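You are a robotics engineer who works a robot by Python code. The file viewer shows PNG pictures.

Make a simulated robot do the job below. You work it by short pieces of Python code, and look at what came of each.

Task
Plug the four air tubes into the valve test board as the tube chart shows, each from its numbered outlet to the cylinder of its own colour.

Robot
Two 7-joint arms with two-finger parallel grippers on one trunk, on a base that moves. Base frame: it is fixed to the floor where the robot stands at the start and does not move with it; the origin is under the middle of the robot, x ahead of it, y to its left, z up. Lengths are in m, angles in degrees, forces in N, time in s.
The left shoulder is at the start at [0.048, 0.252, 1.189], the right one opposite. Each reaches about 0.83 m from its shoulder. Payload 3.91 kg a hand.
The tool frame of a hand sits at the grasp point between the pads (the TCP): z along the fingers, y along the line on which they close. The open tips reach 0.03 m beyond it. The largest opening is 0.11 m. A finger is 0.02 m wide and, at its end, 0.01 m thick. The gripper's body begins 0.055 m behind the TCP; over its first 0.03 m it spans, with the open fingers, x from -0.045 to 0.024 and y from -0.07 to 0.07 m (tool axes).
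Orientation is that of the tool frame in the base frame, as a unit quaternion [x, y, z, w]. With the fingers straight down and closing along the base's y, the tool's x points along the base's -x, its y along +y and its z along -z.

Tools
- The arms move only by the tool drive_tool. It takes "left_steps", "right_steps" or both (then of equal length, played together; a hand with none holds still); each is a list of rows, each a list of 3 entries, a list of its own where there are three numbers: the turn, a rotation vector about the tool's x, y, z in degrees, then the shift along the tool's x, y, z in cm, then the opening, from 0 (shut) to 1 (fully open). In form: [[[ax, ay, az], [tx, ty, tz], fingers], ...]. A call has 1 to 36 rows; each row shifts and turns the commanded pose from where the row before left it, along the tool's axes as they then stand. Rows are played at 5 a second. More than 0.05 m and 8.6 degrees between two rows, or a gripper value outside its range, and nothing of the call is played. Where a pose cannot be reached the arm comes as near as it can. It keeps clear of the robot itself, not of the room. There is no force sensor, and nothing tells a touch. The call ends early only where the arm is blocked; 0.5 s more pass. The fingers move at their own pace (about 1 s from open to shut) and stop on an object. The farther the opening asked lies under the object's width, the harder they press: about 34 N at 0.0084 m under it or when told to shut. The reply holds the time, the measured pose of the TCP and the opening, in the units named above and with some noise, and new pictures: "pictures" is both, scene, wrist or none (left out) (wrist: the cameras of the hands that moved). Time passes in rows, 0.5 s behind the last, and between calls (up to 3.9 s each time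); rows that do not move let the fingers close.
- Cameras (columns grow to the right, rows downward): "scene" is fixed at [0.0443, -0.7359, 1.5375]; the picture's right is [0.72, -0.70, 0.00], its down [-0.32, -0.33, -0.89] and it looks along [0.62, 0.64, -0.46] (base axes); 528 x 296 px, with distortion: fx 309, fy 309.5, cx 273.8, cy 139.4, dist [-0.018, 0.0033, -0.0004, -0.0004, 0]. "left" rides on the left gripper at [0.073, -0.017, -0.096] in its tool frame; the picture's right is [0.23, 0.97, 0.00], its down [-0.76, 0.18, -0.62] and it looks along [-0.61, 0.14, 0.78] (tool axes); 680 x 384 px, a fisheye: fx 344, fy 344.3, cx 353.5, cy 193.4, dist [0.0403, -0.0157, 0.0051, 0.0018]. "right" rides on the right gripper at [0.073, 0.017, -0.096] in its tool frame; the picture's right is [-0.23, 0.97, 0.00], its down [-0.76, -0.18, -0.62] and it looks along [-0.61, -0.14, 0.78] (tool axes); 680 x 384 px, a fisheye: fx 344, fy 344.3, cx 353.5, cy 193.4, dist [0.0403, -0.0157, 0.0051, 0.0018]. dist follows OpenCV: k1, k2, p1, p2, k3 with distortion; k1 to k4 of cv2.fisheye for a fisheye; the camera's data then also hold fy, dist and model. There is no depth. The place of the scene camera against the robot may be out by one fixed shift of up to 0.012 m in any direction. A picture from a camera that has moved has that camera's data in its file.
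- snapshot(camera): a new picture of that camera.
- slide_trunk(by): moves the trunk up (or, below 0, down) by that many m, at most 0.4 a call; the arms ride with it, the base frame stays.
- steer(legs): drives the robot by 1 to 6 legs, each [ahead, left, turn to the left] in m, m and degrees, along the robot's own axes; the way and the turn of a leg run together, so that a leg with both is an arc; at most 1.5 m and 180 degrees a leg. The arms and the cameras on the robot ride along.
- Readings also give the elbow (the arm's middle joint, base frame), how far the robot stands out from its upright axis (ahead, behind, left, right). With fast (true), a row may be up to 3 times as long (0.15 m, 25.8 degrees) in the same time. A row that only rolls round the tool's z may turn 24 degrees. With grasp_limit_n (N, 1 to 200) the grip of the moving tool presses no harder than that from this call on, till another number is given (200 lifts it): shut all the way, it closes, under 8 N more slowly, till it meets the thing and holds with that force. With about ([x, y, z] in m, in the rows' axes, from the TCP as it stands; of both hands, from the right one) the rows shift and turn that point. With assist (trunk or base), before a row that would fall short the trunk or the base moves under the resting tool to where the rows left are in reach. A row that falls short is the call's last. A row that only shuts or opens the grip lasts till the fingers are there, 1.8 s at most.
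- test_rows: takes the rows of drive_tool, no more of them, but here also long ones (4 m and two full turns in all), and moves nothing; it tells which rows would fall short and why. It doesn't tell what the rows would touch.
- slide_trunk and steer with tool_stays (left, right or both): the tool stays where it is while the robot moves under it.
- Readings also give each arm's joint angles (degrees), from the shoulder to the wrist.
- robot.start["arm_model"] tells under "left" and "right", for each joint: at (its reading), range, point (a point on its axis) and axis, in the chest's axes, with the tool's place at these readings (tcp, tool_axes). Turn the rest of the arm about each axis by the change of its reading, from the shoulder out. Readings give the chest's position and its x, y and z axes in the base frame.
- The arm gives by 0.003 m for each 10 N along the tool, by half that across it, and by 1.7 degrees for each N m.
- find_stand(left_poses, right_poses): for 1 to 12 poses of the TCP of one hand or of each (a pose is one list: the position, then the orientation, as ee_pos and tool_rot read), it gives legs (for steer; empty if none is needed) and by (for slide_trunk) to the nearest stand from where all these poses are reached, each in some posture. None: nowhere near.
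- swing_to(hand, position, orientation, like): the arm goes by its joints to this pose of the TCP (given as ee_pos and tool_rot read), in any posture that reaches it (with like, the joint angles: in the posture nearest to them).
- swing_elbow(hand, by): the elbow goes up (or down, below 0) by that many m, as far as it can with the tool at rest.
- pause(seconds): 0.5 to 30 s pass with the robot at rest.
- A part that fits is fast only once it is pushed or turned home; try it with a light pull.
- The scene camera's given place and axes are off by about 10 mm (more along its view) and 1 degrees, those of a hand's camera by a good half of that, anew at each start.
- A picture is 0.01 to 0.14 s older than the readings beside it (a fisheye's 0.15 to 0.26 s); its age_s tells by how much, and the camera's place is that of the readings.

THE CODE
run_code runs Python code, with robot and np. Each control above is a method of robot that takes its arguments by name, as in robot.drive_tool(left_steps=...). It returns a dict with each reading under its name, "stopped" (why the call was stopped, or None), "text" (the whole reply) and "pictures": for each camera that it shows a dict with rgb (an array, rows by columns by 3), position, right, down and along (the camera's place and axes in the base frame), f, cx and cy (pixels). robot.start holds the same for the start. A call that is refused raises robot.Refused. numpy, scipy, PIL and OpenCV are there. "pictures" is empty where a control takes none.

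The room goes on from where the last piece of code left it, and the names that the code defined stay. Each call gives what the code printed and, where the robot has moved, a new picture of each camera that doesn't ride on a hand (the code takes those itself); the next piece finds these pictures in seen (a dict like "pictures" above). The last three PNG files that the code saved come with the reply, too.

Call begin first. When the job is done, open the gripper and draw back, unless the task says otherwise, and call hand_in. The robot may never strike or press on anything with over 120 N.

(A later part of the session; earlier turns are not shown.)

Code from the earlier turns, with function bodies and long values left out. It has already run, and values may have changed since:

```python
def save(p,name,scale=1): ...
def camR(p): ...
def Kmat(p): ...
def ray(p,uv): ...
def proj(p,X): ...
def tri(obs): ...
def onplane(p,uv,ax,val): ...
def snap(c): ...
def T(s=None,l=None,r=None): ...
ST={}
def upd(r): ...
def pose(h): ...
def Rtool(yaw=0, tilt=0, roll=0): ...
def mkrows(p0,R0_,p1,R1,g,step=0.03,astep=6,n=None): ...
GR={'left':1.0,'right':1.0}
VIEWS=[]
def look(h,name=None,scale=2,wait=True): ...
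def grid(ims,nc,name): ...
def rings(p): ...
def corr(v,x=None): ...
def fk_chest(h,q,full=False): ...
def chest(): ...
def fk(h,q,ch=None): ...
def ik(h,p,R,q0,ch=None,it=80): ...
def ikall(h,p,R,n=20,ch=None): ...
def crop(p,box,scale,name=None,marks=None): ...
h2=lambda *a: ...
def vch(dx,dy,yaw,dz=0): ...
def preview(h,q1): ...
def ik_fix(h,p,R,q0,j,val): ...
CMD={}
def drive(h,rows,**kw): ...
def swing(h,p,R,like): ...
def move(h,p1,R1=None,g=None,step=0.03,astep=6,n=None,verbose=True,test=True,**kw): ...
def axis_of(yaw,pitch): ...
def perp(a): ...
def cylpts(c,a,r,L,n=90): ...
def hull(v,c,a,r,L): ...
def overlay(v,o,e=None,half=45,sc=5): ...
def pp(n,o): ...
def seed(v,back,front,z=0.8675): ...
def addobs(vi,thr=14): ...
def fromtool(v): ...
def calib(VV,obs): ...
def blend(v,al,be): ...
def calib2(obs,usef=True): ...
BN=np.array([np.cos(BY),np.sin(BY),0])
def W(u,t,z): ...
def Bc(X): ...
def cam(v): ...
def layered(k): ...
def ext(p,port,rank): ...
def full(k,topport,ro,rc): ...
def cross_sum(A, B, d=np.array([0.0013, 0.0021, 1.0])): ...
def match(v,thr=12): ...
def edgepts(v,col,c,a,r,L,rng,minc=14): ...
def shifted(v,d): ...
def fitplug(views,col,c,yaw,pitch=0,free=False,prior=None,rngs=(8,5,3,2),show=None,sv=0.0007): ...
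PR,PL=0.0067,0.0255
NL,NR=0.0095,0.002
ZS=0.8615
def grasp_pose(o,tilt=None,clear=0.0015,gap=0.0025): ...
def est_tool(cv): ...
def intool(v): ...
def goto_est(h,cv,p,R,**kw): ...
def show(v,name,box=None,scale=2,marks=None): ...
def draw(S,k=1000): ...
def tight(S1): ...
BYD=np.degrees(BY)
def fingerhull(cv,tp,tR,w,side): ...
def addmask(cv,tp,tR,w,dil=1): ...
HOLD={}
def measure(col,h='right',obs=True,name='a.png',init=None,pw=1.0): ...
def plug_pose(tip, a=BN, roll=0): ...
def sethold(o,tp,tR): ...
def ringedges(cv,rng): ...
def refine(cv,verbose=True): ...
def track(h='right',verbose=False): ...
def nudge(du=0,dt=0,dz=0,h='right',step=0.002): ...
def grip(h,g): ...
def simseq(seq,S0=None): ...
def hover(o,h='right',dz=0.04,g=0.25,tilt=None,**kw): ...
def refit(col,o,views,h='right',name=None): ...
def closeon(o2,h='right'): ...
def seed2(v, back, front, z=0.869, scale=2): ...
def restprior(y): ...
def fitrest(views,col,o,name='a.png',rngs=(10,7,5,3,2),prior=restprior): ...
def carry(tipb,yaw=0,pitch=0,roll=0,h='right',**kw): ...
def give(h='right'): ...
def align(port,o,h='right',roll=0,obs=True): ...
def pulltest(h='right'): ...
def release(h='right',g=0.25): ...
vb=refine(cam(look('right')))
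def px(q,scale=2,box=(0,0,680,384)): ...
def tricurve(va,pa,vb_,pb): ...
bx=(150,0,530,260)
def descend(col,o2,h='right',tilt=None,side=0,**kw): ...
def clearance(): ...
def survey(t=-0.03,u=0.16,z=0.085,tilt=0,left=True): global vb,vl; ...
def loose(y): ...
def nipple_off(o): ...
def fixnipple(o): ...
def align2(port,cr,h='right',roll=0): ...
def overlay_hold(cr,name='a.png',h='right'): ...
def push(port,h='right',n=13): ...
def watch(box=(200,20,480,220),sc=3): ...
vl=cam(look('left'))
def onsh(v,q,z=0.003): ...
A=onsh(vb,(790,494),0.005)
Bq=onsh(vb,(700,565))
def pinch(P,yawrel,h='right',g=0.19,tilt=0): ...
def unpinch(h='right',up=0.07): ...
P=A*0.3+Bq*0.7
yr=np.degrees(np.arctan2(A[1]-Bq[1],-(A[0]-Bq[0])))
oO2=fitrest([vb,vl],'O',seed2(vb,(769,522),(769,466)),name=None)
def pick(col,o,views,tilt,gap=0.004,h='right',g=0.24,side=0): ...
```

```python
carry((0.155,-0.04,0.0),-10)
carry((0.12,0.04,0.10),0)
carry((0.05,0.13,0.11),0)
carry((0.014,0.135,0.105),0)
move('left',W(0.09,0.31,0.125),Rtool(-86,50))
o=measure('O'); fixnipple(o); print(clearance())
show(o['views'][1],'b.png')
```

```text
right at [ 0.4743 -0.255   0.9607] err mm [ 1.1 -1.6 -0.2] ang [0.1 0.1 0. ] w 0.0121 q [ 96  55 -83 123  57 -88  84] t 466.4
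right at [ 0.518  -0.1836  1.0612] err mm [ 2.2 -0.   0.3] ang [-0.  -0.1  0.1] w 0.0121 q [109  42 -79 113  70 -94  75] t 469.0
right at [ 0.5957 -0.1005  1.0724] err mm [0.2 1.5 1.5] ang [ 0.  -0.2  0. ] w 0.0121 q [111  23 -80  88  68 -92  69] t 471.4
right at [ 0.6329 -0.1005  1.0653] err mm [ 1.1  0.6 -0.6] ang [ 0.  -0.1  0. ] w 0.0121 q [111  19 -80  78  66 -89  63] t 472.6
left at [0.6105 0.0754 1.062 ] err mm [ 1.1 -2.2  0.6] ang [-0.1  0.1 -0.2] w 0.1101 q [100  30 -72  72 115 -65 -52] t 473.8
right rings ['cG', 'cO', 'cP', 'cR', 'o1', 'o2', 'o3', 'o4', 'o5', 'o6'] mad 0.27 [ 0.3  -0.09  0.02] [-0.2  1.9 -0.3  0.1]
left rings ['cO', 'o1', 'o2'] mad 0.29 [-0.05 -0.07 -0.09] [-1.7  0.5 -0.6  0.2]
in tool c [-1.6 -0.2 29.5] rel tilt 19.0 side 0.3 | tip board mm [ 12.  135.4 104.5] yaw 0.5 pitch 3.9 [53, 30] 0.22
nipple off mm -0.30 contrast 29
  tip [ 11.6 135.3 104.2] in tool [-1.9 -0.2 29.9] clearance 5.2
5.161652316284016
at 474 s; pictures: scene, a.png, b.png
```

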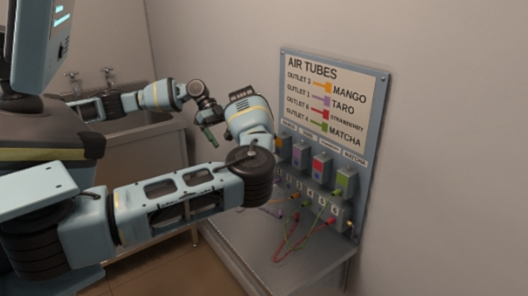

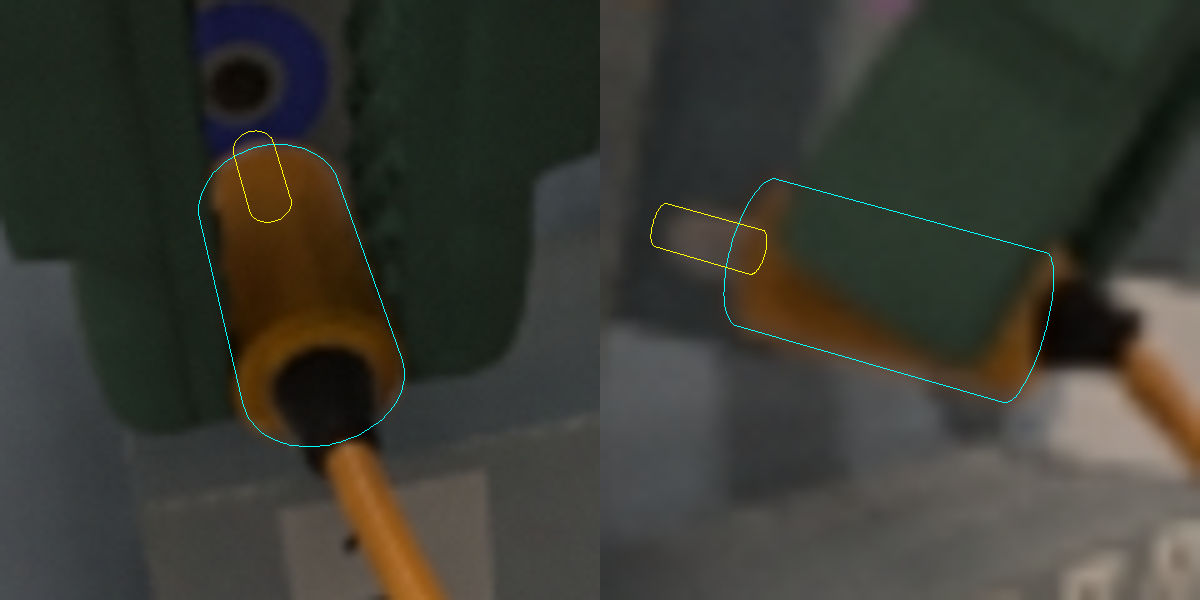

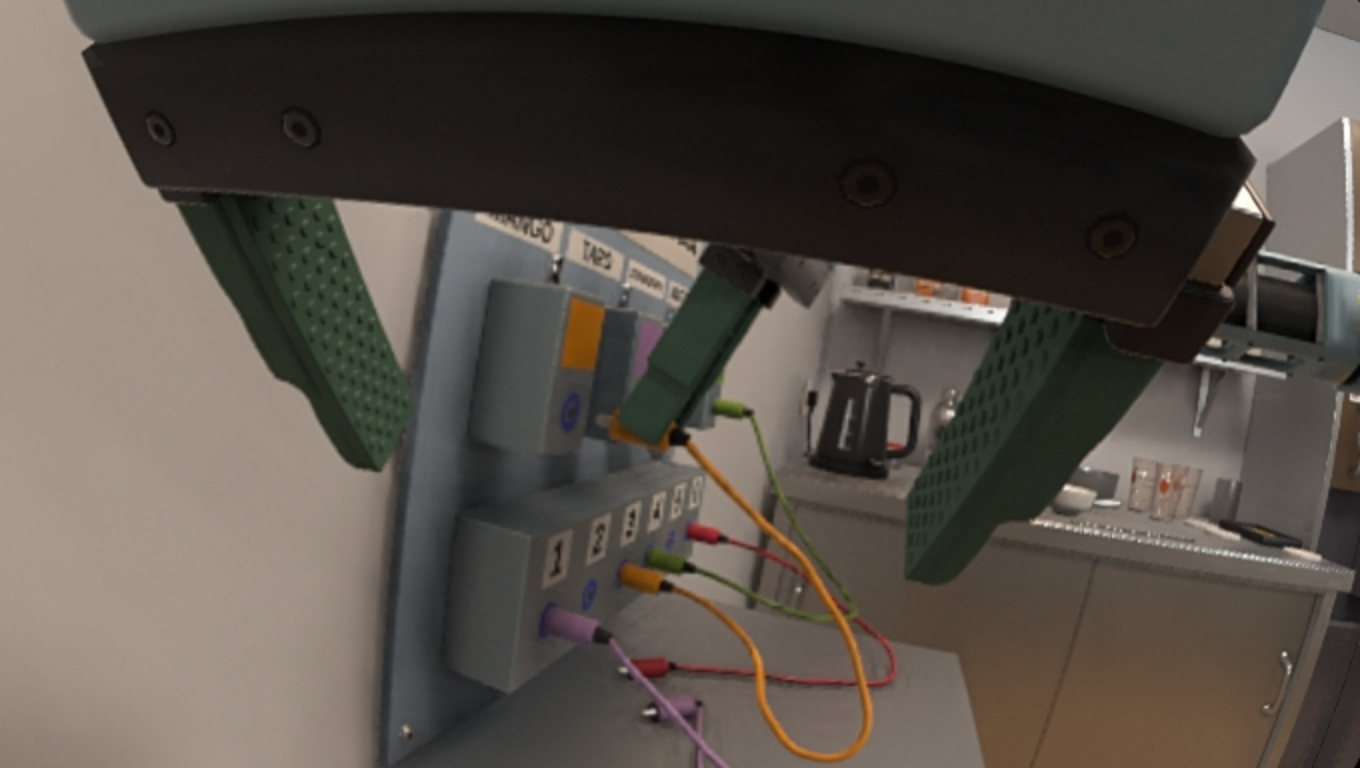

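```python
def retilt(deg):
    tip=HOLD['c']+HOLD['a']*(PL/2+NL); HOLD['a']=np.array([-np.cos(np.radians(deg)),0,np.sin(np.radians(deg))]); HOLD['c']=tip-HOLD['a']*(PL/2+NL)
retilt(21)
cr=align2('cO',o['cr']); overlay_hold(cr,'b.png')
ok,cr=push('cO'); print(ok); overlay_hold(cr)
```

```text
tip cam [  4.6 134.2 104.8] cmd [  5.4 134.6 105.1] meas-cmd [-0.8  1.  -0.5] pitch -0.1 w 0.0121
tip cam [  2.  135.3 105. ] cmd [  2.8 135.3 105.3] meas-cmd [-0.8 -0.2 -0.7] pitch -0.1 w 0.0121
tip cam [  0.2 135.3 105.3] cmd [  0.8 135.3 105.3] meas-cmd [ 0.1  0.6 -1.5] pitch -0.1 w 0.0121
tip cam [ -1.2 135.6 106.2] cmd [ -1.2 135.3 105.3] meas-cmd [0.4 0.7 1.5] pitch -0.1 w 0.0121
tip cam [ -2.7 135.2 105.5] cmd [ -3.2 135.3 105.3] meas-cmd [-0.2  0.6  0. ] pitch -0.2 w 0.0127
tip cam [ -4.1 135.2 105.5] cmd [ -5.2 135.3 105.3] meas-cmd [ 0.6 -0.1 -0.1] pitch -0.2 w 0.0127
tip cam [ -5.  135.2 105.5] cmd [ -7.2 135.3 105.3] meas-cmd [0.9 0.6 0.4] pitch -0.5 w 0.0127
tip cam [ -6.  135.2 105.5] cmd [ -9.2 135.3 105.3] meas-cmd [ 1.6 -0.6 -0.1] pitch -0.5 w 0.0127
tip cam [ -6.5 135.1 105.5] cmd [-11.2 135.3 105.3] meas-cmd [ 3.3 -0.6 -0.2] pitch -0.8 w 0.0127
tip cam [ -9.4 135.2 105.4] cmd [-13.2 135.3 105.3] meas-cmd [ 3.  -0.2  0.7] pitch -0.6 w 0.0127
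tip cam [-10.7 135.2 105.3] cmd [-15.2 135.3 105.3] meas-cmd [ 5.1 -0.5 -0.1] pitch -0.8 w 0.0127
tip cam [-10.9 135.  105.3] cmd [-17.2 135.3 105.3] meas-cmd [ 7.1 -0.4 -0. ] pitch -1.1 w 0.0127
True
at 489 s; pictures: scene, b.png, a.png
```

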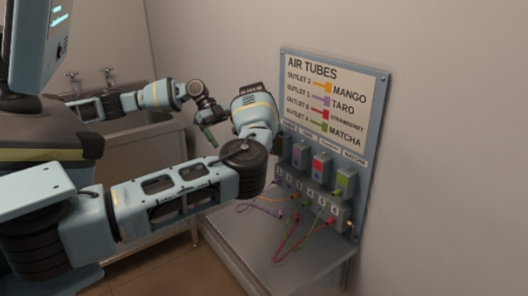

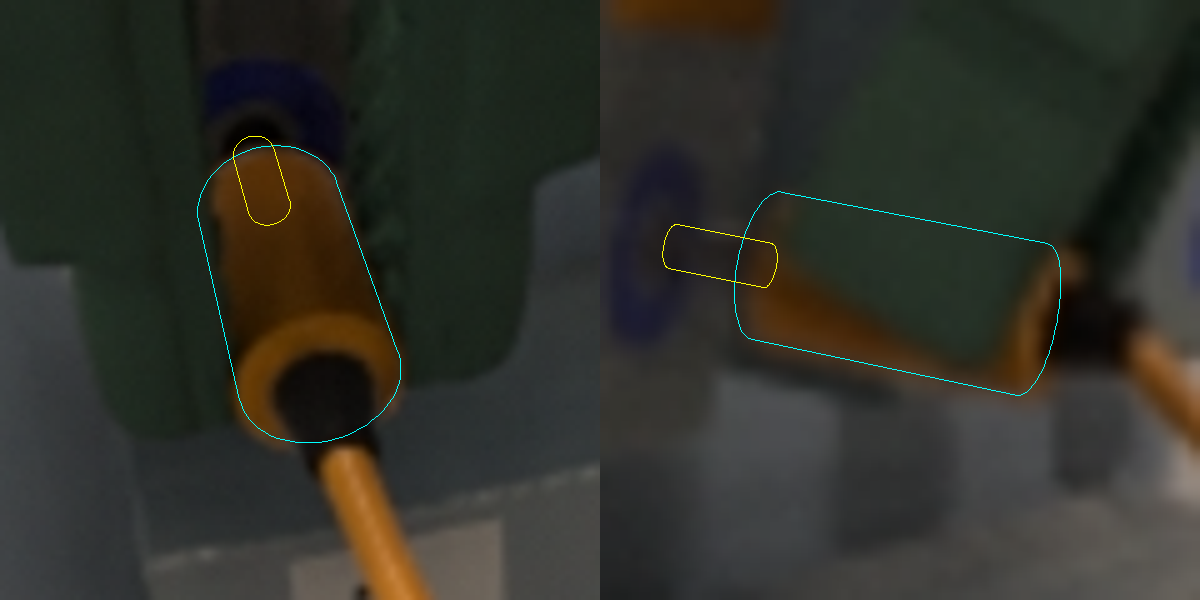

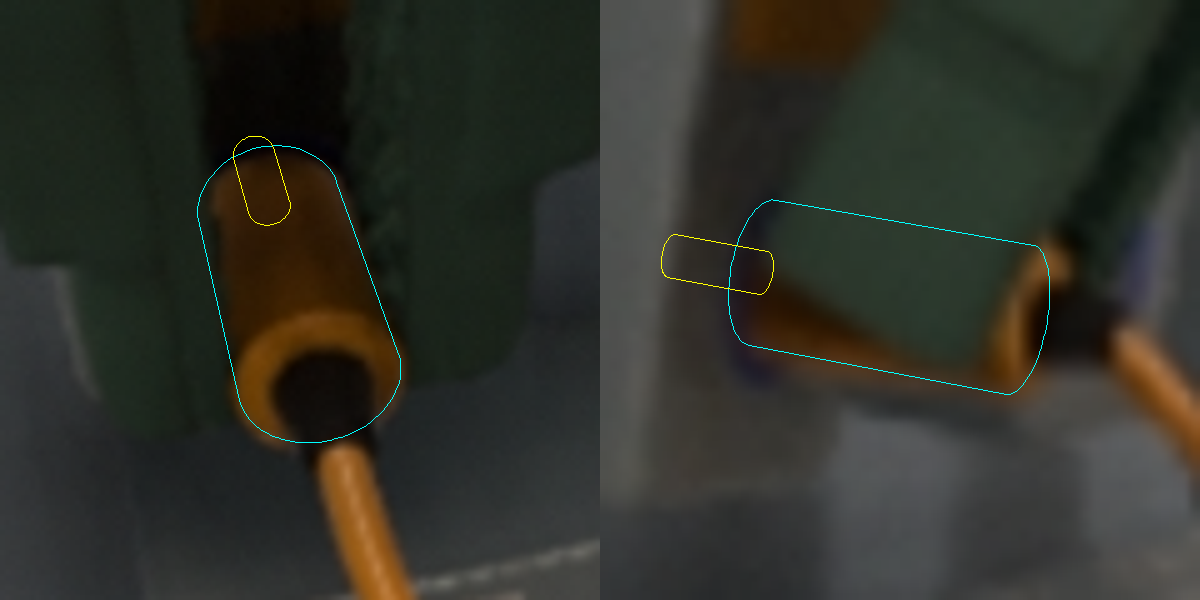

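```python
print(pulltest()); release()
```

```text
tip cam [-10.7 135.1 105.4] cmd [-10.7 135.3 105.3] meas-cmd [ 0.5 -0.5  0.1] pitch -0.2 w 0.0127
tip cam [-10.8 135.1 105.4] cmd [ -8.1 135.3 105.3] meas-cmd [-2.  -0.6  0. ] pitch 0.2 w 0.0127
moved under pull mm -0.05 give -2.0
True
at 494 s; pictures: scene
```

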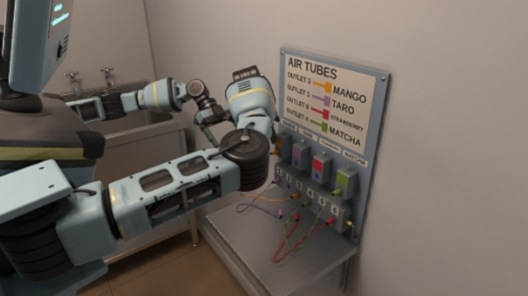

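```python
print(Bc(CMD['right'][0]),Bc(CMD['left'][0]))
p,R=CMD['right']; b=Bc(p)
move('right',W(0.15,0.10,0.15),R,step=0.015,verbose=False)
move('left',W(0.20,0.31,0.12),Rtool(-80,40),step=0.02,verbose=False)
move('left',W(0.20,0.30,0.08),Rtool(-78,30),step=0.02,verbose=False)
move('right',W(0.19,0.02,0.12),Rtool(BYD,-5),verbose=False)
survey(t=0.0,u=0.19,z=0.09,tilt=-5,left=False); show(vl,'a.png',bx,3)
```

```text
[0.0388 0.1357 0.1809] [0.09  0.31  0.125]
at 503 s; pictures: scene, b.png, a.png
```

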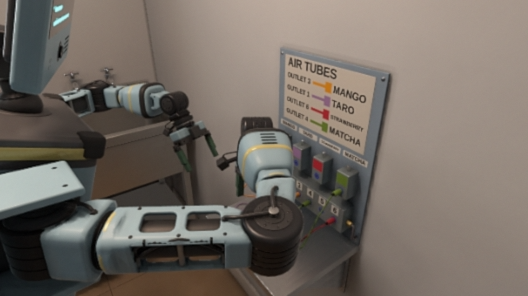

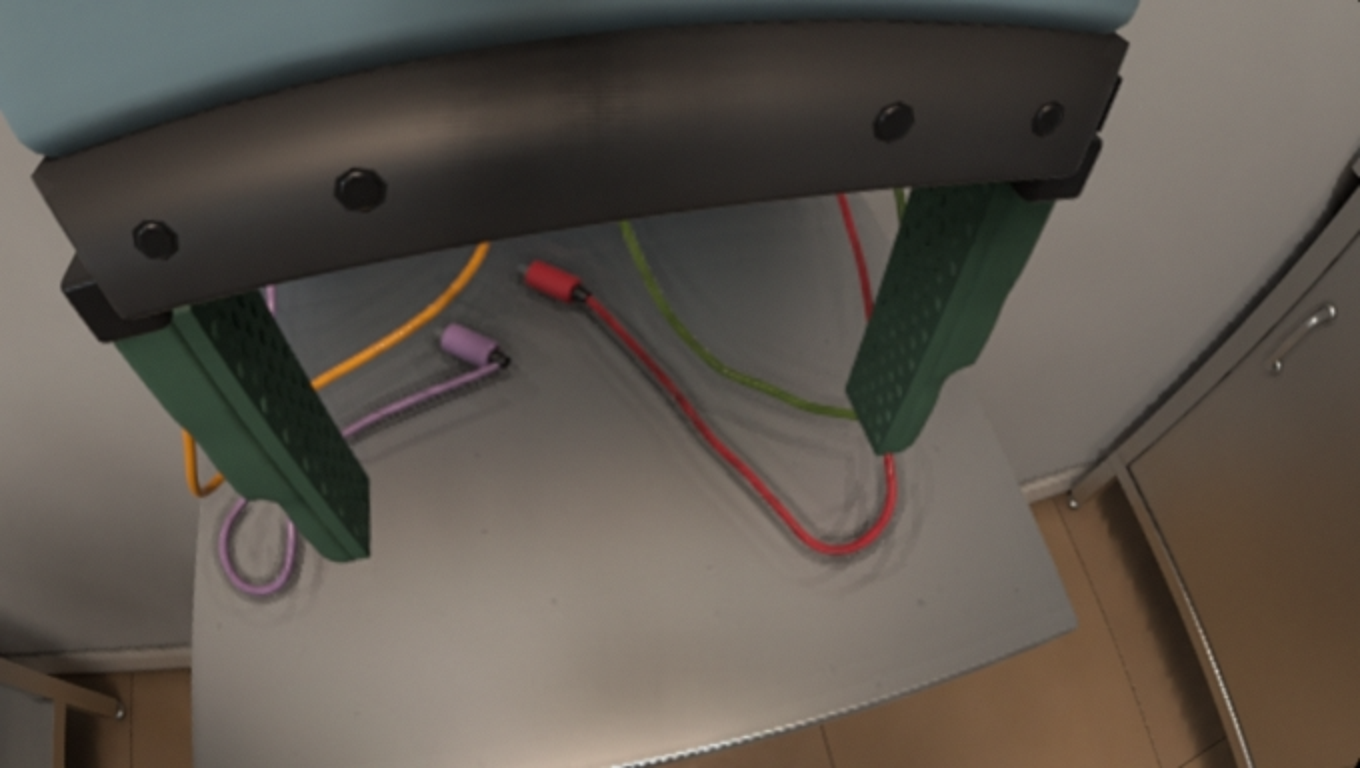

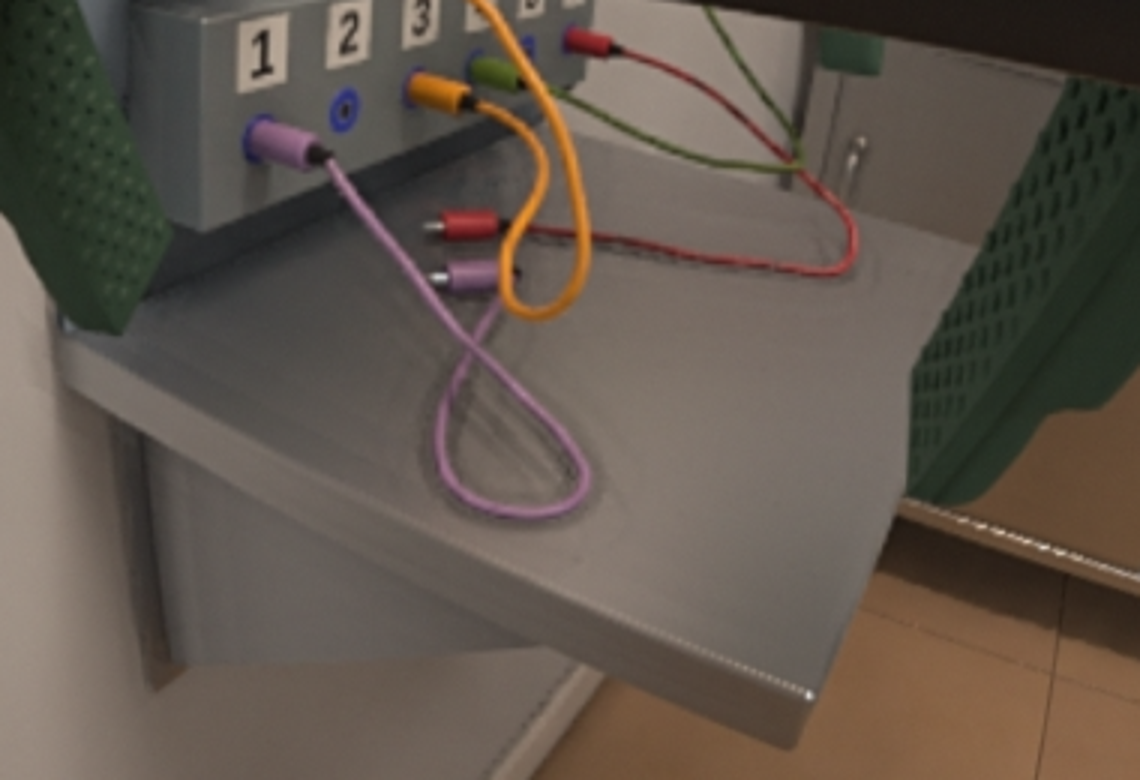

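```python
for q in [(530,272),(585,293),(640,350),(700,425),(760,487),(800,530),(835,550),(880,520)]: print('R',q,onsh(vb,q))
for q in [(445,337),(503,360),(420,398),(350,432),(290,530),(285,575),(255,592),(225,560),(235,510)]: print('P',q,onsh(vb,q))
```

```text
R (530, 272) [ 0.0078  0.0152 -0.0719]
R (585, 293) [ 0.0284 -0.0105 -0.0719]
R (640, 350) [ 0.0691 -0.0301 -0.0719]
R (700, 425) [ 0.1147 -0.0474 -0.0719]
R (760, 487) [ 0.1494 -0.0646 -0.0719]
R (800, 530) [ 0.1721 -0.0752 -0.0719]
R (835, 550) [ 0.1842 -0.0867 -0.0719]
R (880, 520) [ 0.1765 -0.1106 -0.0719]
P (445, 337) [ 0.0412  0.0616 -0.0719]
P (503, 360) [ 0.0613  0.0344 -0.0719]
P (420, 398) [ 0.0745  0.0752 -0.0719]
P (350, 432) [ 0.0862  0.1096 -0.0719]
P (290, 530) [ 0.1307  0.1383 -0.0719]
P (285, 575) [ 0.1512  0.1404 -0.0719]
P (255, 592) [ 0.1571  0.155  -0.0719]
P (225, 560) [ 0.1405  0.1709 -0.0719]
P (235, 510) [ 0.1168  0.1672 -0.0719]
at 503 s; pictures: none, as the robot has not moved
```

```python
def pinch2(P,yawrel,tilt,h='right',g=0.19):
    grip(h,g); R=Rtool(BYD+yawrel,tilt)
    cs=[R@np.array([sx*0.01,0,0.03]) for sx in (1,-1)]; lo=min(cs,key=lambda c:c[2])
    mid=R@np.array([0.005 if tilt>0 else 0,0,0.03])
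    p=W(P[0],P[1],0); p[:2]-=mid[:2]; p[2]=ZS+0.0007-lo[2]
    move(h,p-R[:,2]*0.09,R,step=0.02,verbose=False)
    move(h,p-R[:,2]*0.04,R,step=0.015,verbose=False)
    v=refine(cam(look(h)),False)
    goto_est(h,v,p,R,step=0.01)
    a=show(cam(look(h)),None,(200,60,520,300),3)
    GR[h]=0; drive(h,[[[0,0,0],[0,0,0],0]],grasp_limit_n=12); upd(robot.pause(seconds=0.5)); print('width',ST[h+'_width'])
    return a
a=pinch2((0.166,-0.0724),25,15)
b=show(cam(look('right')),None,(200,60,520,300),3)
grid([a,b],2,'b.png'); show(cam(look('left')),'a.png',bx,3)
```

```text
right at [ 0.4905 -0.2961  0.893 ] err mm [ 2.6 -0.  -2.3] ang [-0.2 -0.3  0. ] w 0.0214 q [ 90  60 -84 111  68 -70  34] t 508.7
width 0.0029
at 512 s; pictures: scene, b.png, a.png
```

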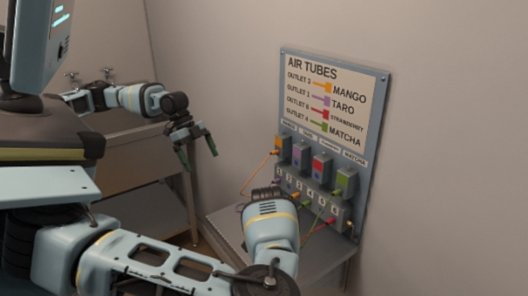

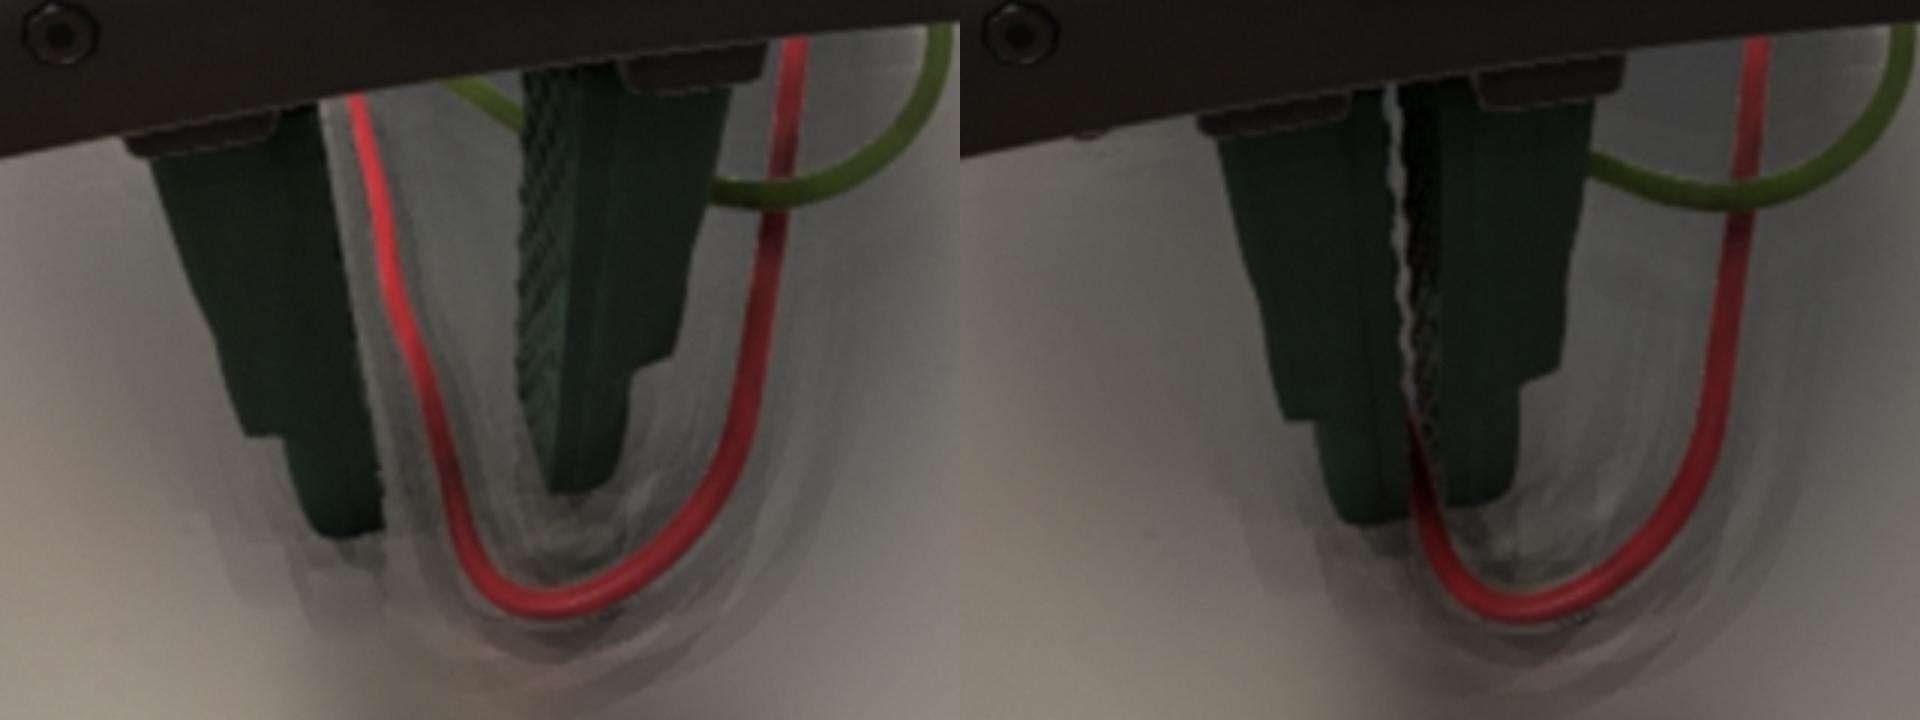

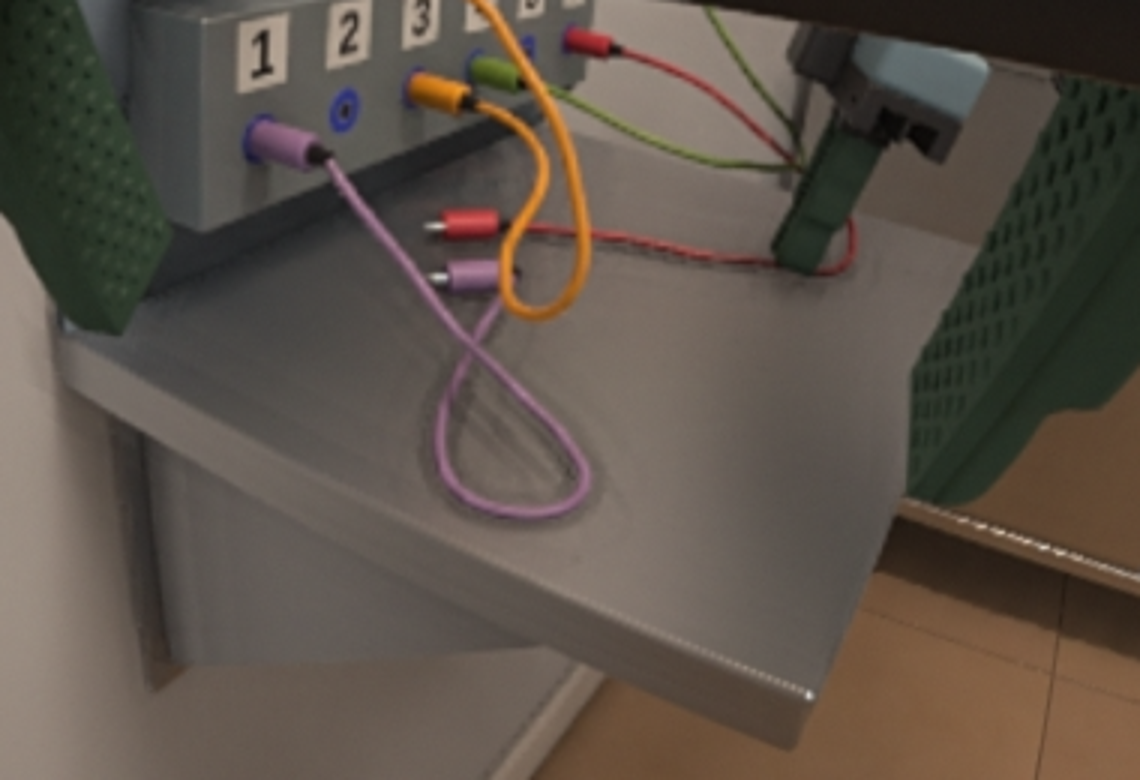

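```python
def tipto(P,yawrel,tilt,lift=0.005,h='right',**kw):
    R=Rtool(BYD+yawrel,tilt)
    cs=[R@np.array([sx*0.01,0,0.03]) for sx in (1,-1)]; lo=min(cs,key=lambda c:c[2])
    mid=R@np.array([0.005 if tilt>0 else 0,0,0.03])
    p=W(P[0],P[1],0); p[:2]-=mid[:2]; p[2]=ZS+lift-lo[2]
    kw.setdefault('step',0.008); kw.setdefault('astep',4); kw.setdefault('verbose',False)
    move(h,p,R,**kw)
tipto((0.167,-0.073),25,15)
tipto((0.215,-0.098),28,15)
a=watch(bx,2)
tipto((0.218,-0.105),55,15)
b=watch(bx,2)
grid([a,b],2,'a.png')
```

```text
at 517 s; pictures: scene, a.png
```

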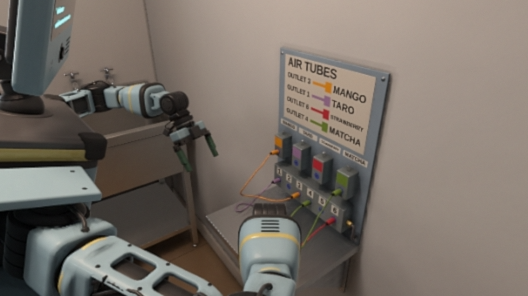

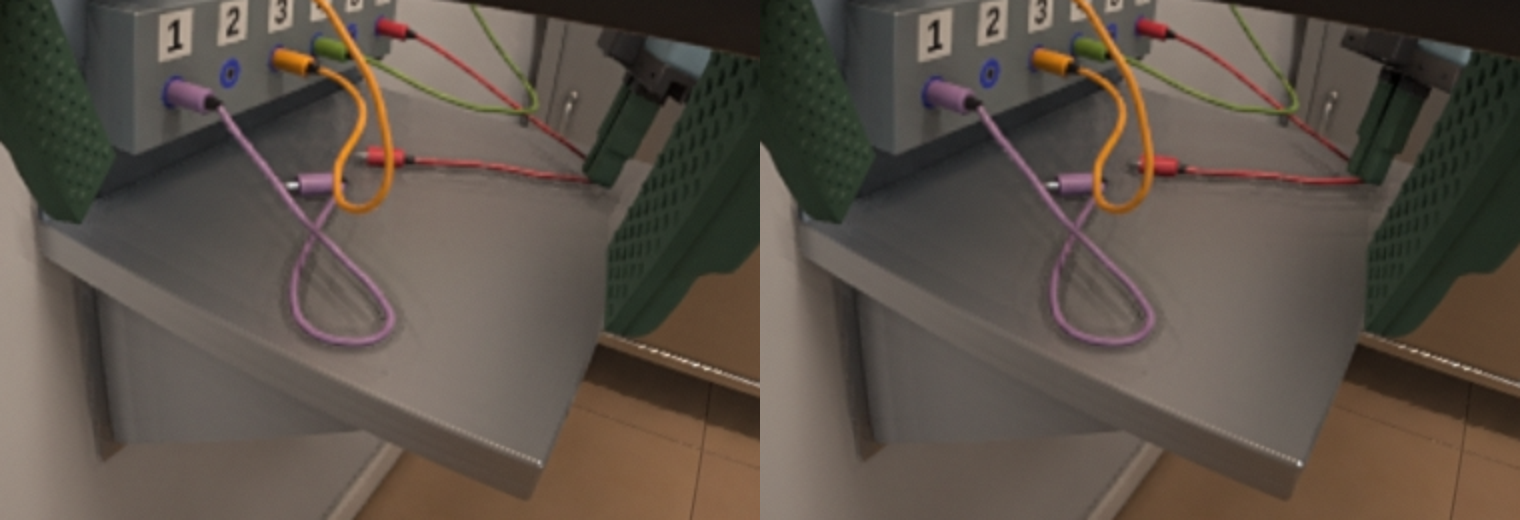

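```python
tipto((0.212,-0.110),80,15,lift=0.008)
a=watch(bx,2)
tipto((0.208,-0.115),100,15,lift=0.008)
b=watch(bx,2)
grid([a,b],2,'a.png'); show(cam(look('right')),'b.png')
```

```text
at 525 s; pictures: scene, a.png, b.png
```

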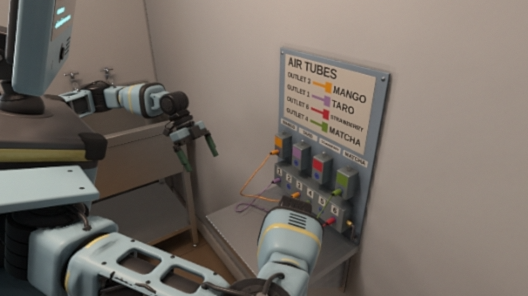

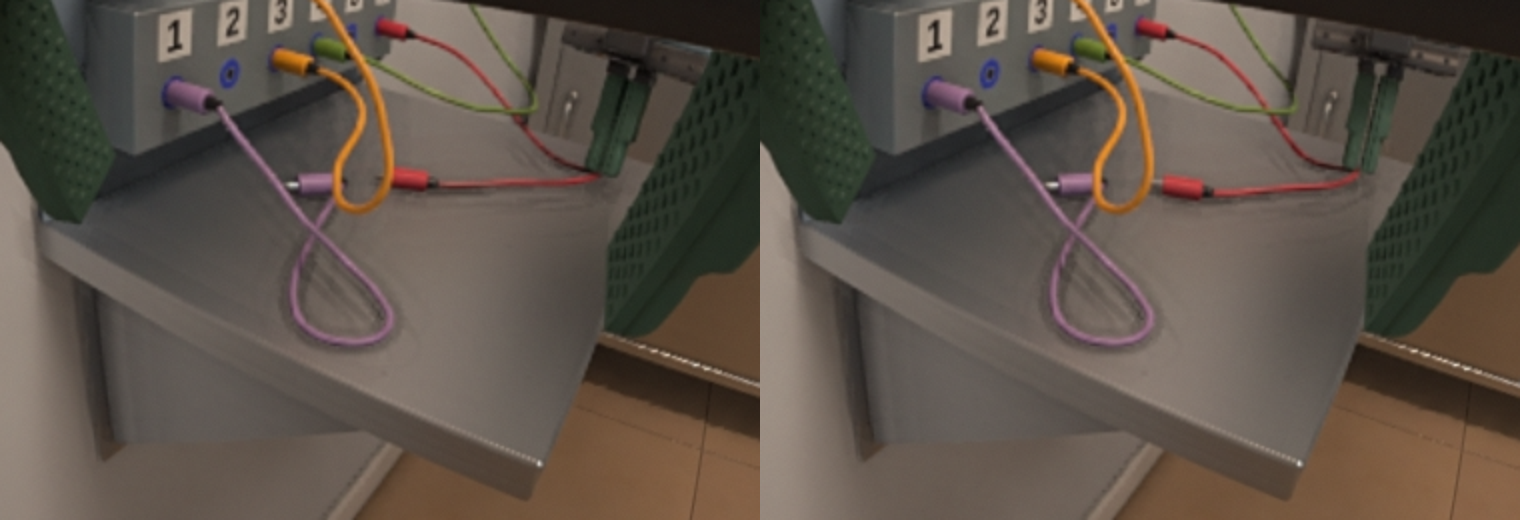

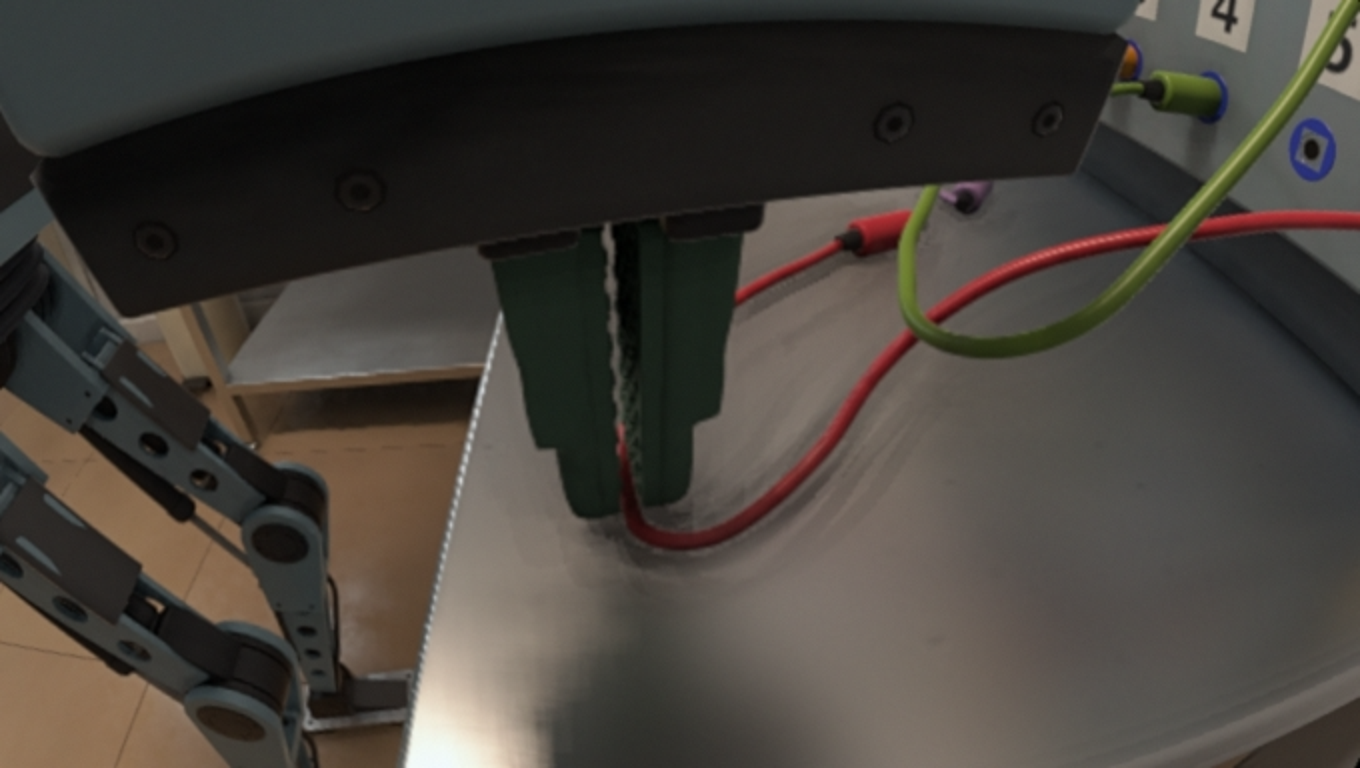

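```python
tipto((0.208,-0.115),90,15,lift=0.003)
h='right'; GR[h]=0.2; drive(h,[[[0,0,0],[0,0,0],0.2]],grasp_limit_n=200)
p,R=CMD[h]; move(h,p+[0,0,0.03]+BN*-0.005,R,step=0.01,verbose=False)
move(h,W(0.235,-0.09,0.06),R,step=0.015,verbose=False)
move(h,W(0.21,-0.02,0.09),Rtool(BYD+10,0),verbose=False)
survey(t=0.0,u=0.19,z=0.09,tilt=-5,left=False); show(vl,'a.png',bx,3)
```

```text
at 535 s; pictures: scene, b.png, a.png
```

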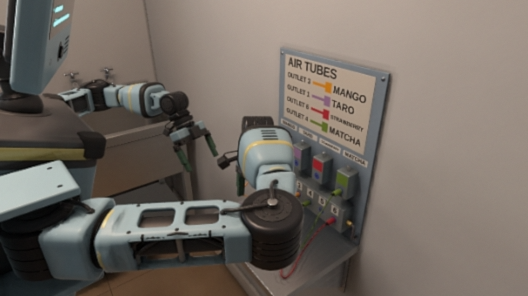

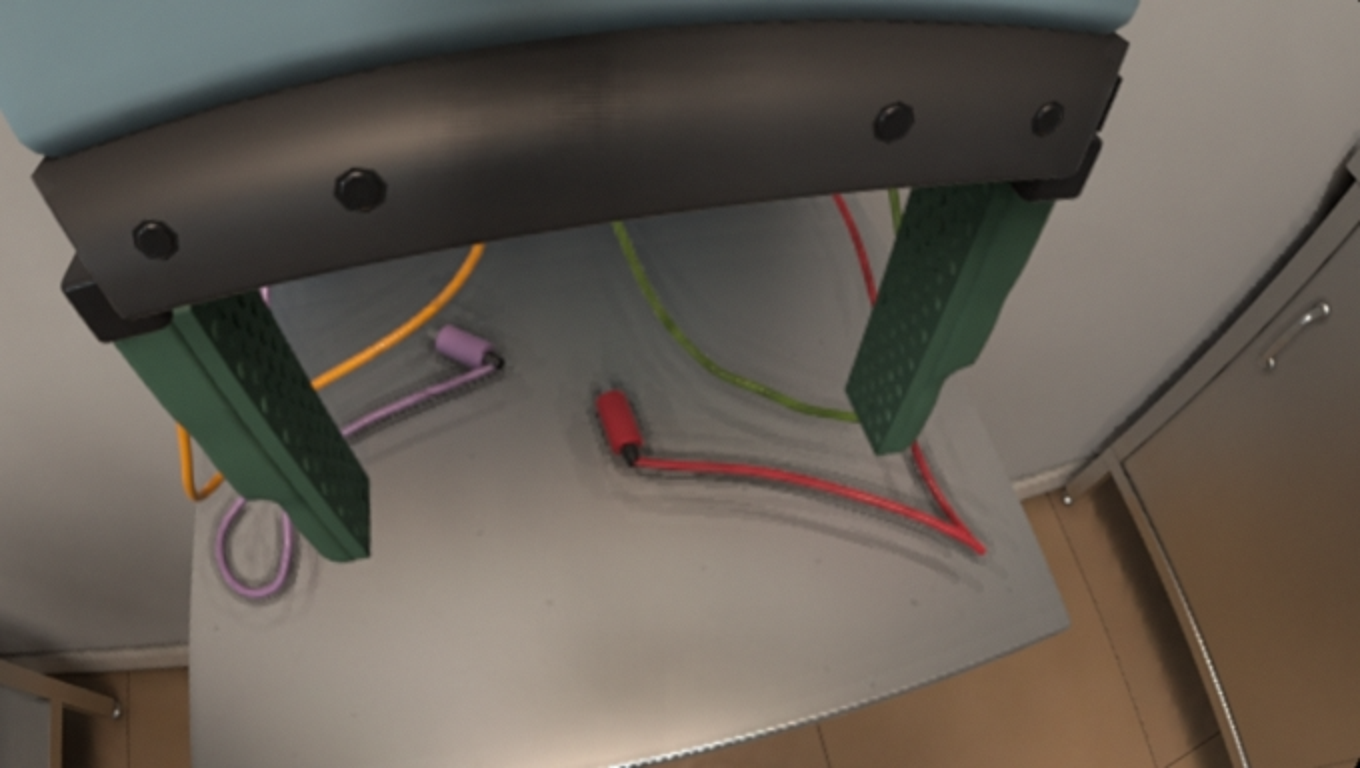

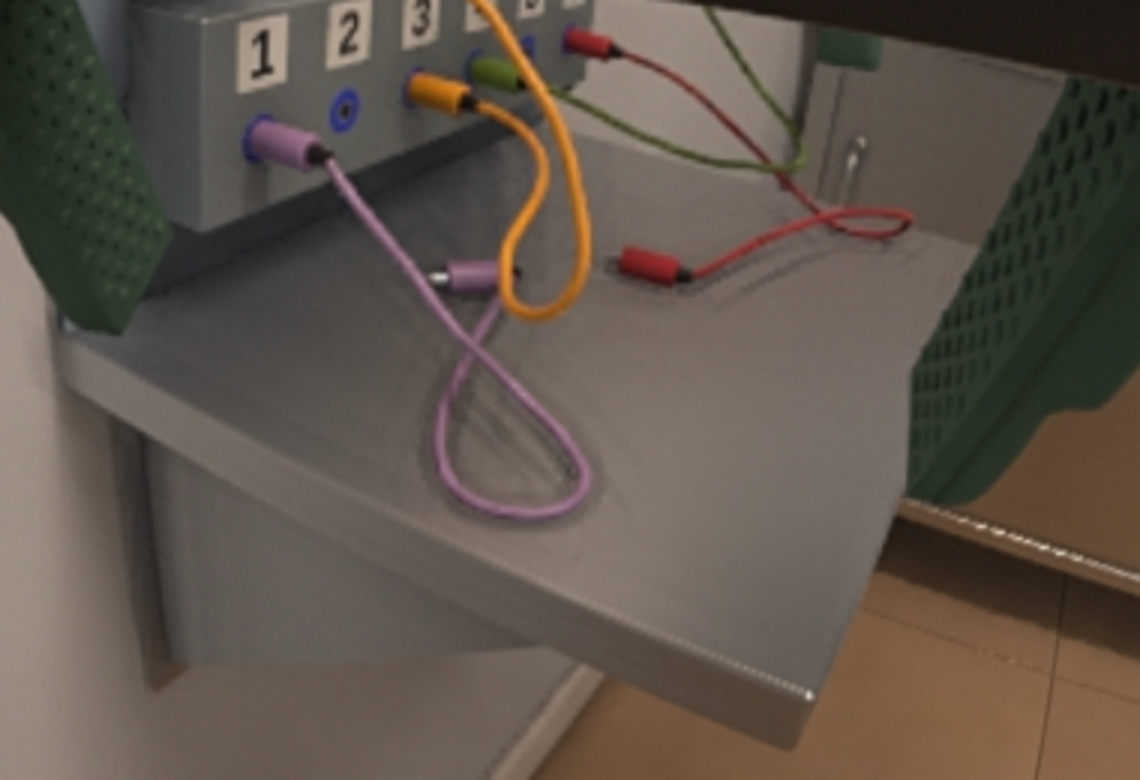

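```python
o=fitrest([vb,vl],'R',seed2(vb,(627,445),(611,395)))
print(o['yaw']-BYD)
for q in [(637,465),(680,466),(720,468),(800,480)]: print('R',q,onsh(vb,q))
print(tricurve(vb,[px(q) for q in [(650,290),(690,345),(730,378),(790,402),(840,414)]],vl,[px(q,3,bx) for q in [(555,92),(620,125),(690,155),(750,166),(795,165)]]))
print(tricurve(vb,[px(q) for q in [(470,265),(430,312),(380,347),(325,381),(200,495)]],vl,[px(q,3,bx) for q in [(480,105),(525,130),(545,175),(525,220),(505,265),(510,300),(535,318),(570,305)]]))
```

```text
fit [ 0.5549 -0.2435  0.8692] yaw -0.5 pitch -3.3 r 0.0067 L 0.0255 [50, 31] 0.21
  shifts [-0.3 -0.3  0.4 -0. ] board [ 0.1081 -0.0151 -0.0673]
5.90776418298501
R (637, 465) [ 0.1272 -0.0188 -0.0719]
R (680, 466) [ 0.1316 -0.0367 -0.0719]
R (720, 468) [ 0.1363 -0.0533 -0.0719]
R (800, 480) [ 0.1498 -0.0858 -0.0719]
[[ 0.0824 -0.0334 -0.0126]
 [ 0.1066 -0.0438 -0.02  ]
 [ 0.123  -0.0555 -0.0227]
 [ 0.1361 -0.0763 -0.0266]
 [ 0.1438 -0.0951 -0.0293]]
[[ 0.0631  0.0348 -0.0025]
 [ 0.0798  0.0524 -0.0066]
 [ 0.0921  0.0725 -0.0069]
 [ 0.0992  0.0962 -0.0122]
 [ 0.1381  0.1472 -0.0136]]
at 535 s; pictures: a.png
```

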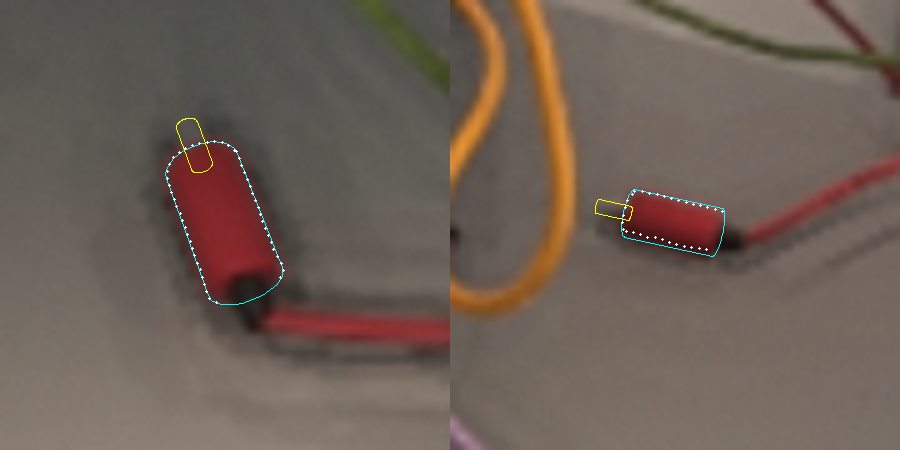

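```python
def pick2(col,o,views,tilt,gap=0.004,h='right',g=0.22,side=0):
    grip(h,g)
    gp,gR=grasp_pose(o,tilt=tilt,gap=gap)
    move(h,gp-gR[:,2]*0.085,gR,verbose=False); move(h,gp-gR[:,2]*0.01+[0,0,0.02],gR,step=0.012,verbose=False)
    cv=refine(cam(look(h)),False)
    o3=fitrest([cv]+views,col,o,name='b.png',rngs=(6,4,2))
    assert o3['mad']<0.35 and abs(o3['yaw']-o['yaw'])<6 and np.linalg.norm(o3['c']-o['c'])<0.004
    a=descend(col,o3,h,tilt=tilt,gap=gap,clear=0.001,side=side)
    tp,tR=est_tool(refine(cam(VIEWS[-1]),False)); low=min((tp+tR@[sx*0.01,0,0.03])[2] for sx in(1,-1))-ZS
    if low>0.0008:
        p,R=CMD[h]; move(h,p-[0,0,low-0.0002],R,verbose=False); tp,tR=est_tool(refine(cam(look(h)),False)); sethold(o3,tp,tR); print('lowered; in tool',HOLD['c']*1000)
    b=closeon(o3,h); grid([a,b],2,'a.png'); HOLD['col']=col
    return o3
o3=pick2('R',o,[vb,vl],22)
```

```text
fit [ 0.5543 -0.2434  0.869 ] yaw -0.2 pitch -1.0 r 0.0067 L 0.0255 [83, 50, 31] 0.2
  shifts [ 0.1  0.3 -0.3 -0.7  0.1 -0.2] board [ 0.1086 -0.0152 -0.0675]
right at [ 0.544  -0.2443  0.8921] err mm [ 2.5 -0.8 -3.8] ang [-0.1 -0.1 -0.2] w 0.0236 q [ 97  48 -91 105  58 -70  63] t 540.4
plug in tool [-1.8  0.5 26.5] lowest finger corner mm -0.1
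width 0.012
at 542 s; pictures: scene, b.png, a.png
```

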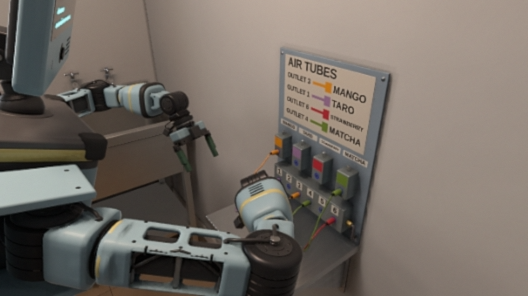

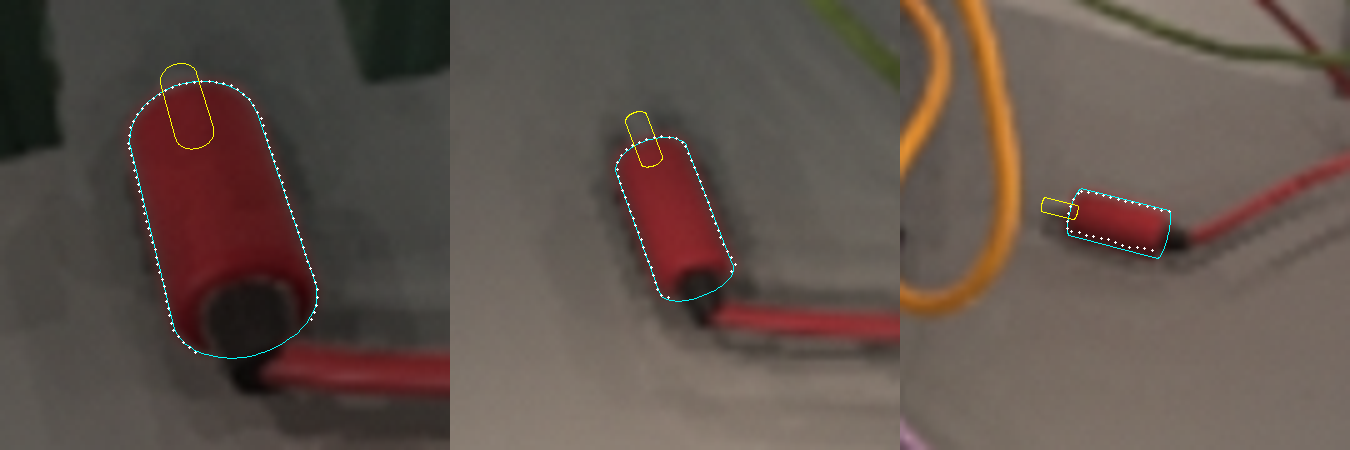

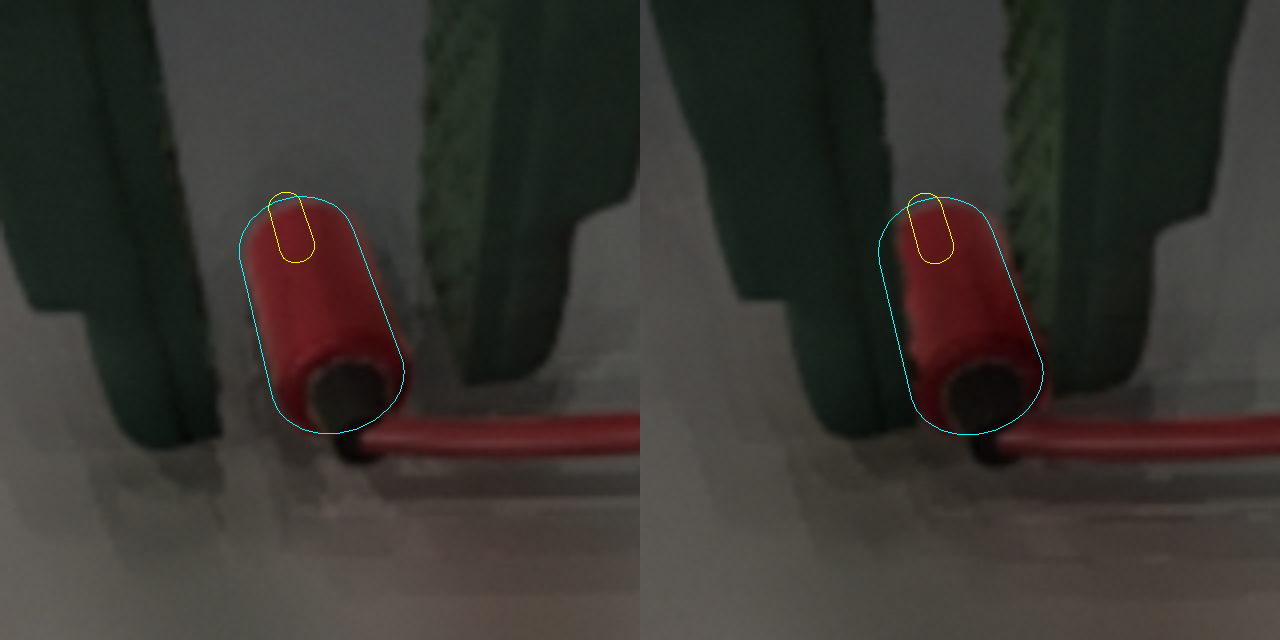

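```python
p,R=CMD['right']; move('right',p+[0,0,0.01],R,step=0.005,verbose=False)
carry((0.175,-0.015,-0.045),3,verbose=False)
a=watch(bx,2)
carry((0.17,-0.03,0.04),0,verbose=False)
b=watch((150,0,530,384),2)
carry((0.11,-0.045,0.10),0,verbose=False)
move('left',W(0.16,0.30,0.13),Rtool(-85,45),step=0.02,verbose=False)
carry((0.05,-0.045,0.108),0)
c=show(cam(look('left')),'b.png')
grid([a,b[:a.shape[0]]],2,'a.png')
```

```text
right at [ 0.5731 -0.2743  1.0651] err mm [-2.2  1.5 -3.1] ang [-0.  -0.3  0.2] w 0.0123 q [112  50 -83 101  73 -85  57] t 552.7
at 553 s; pictures: scene, b.png, a.png
```

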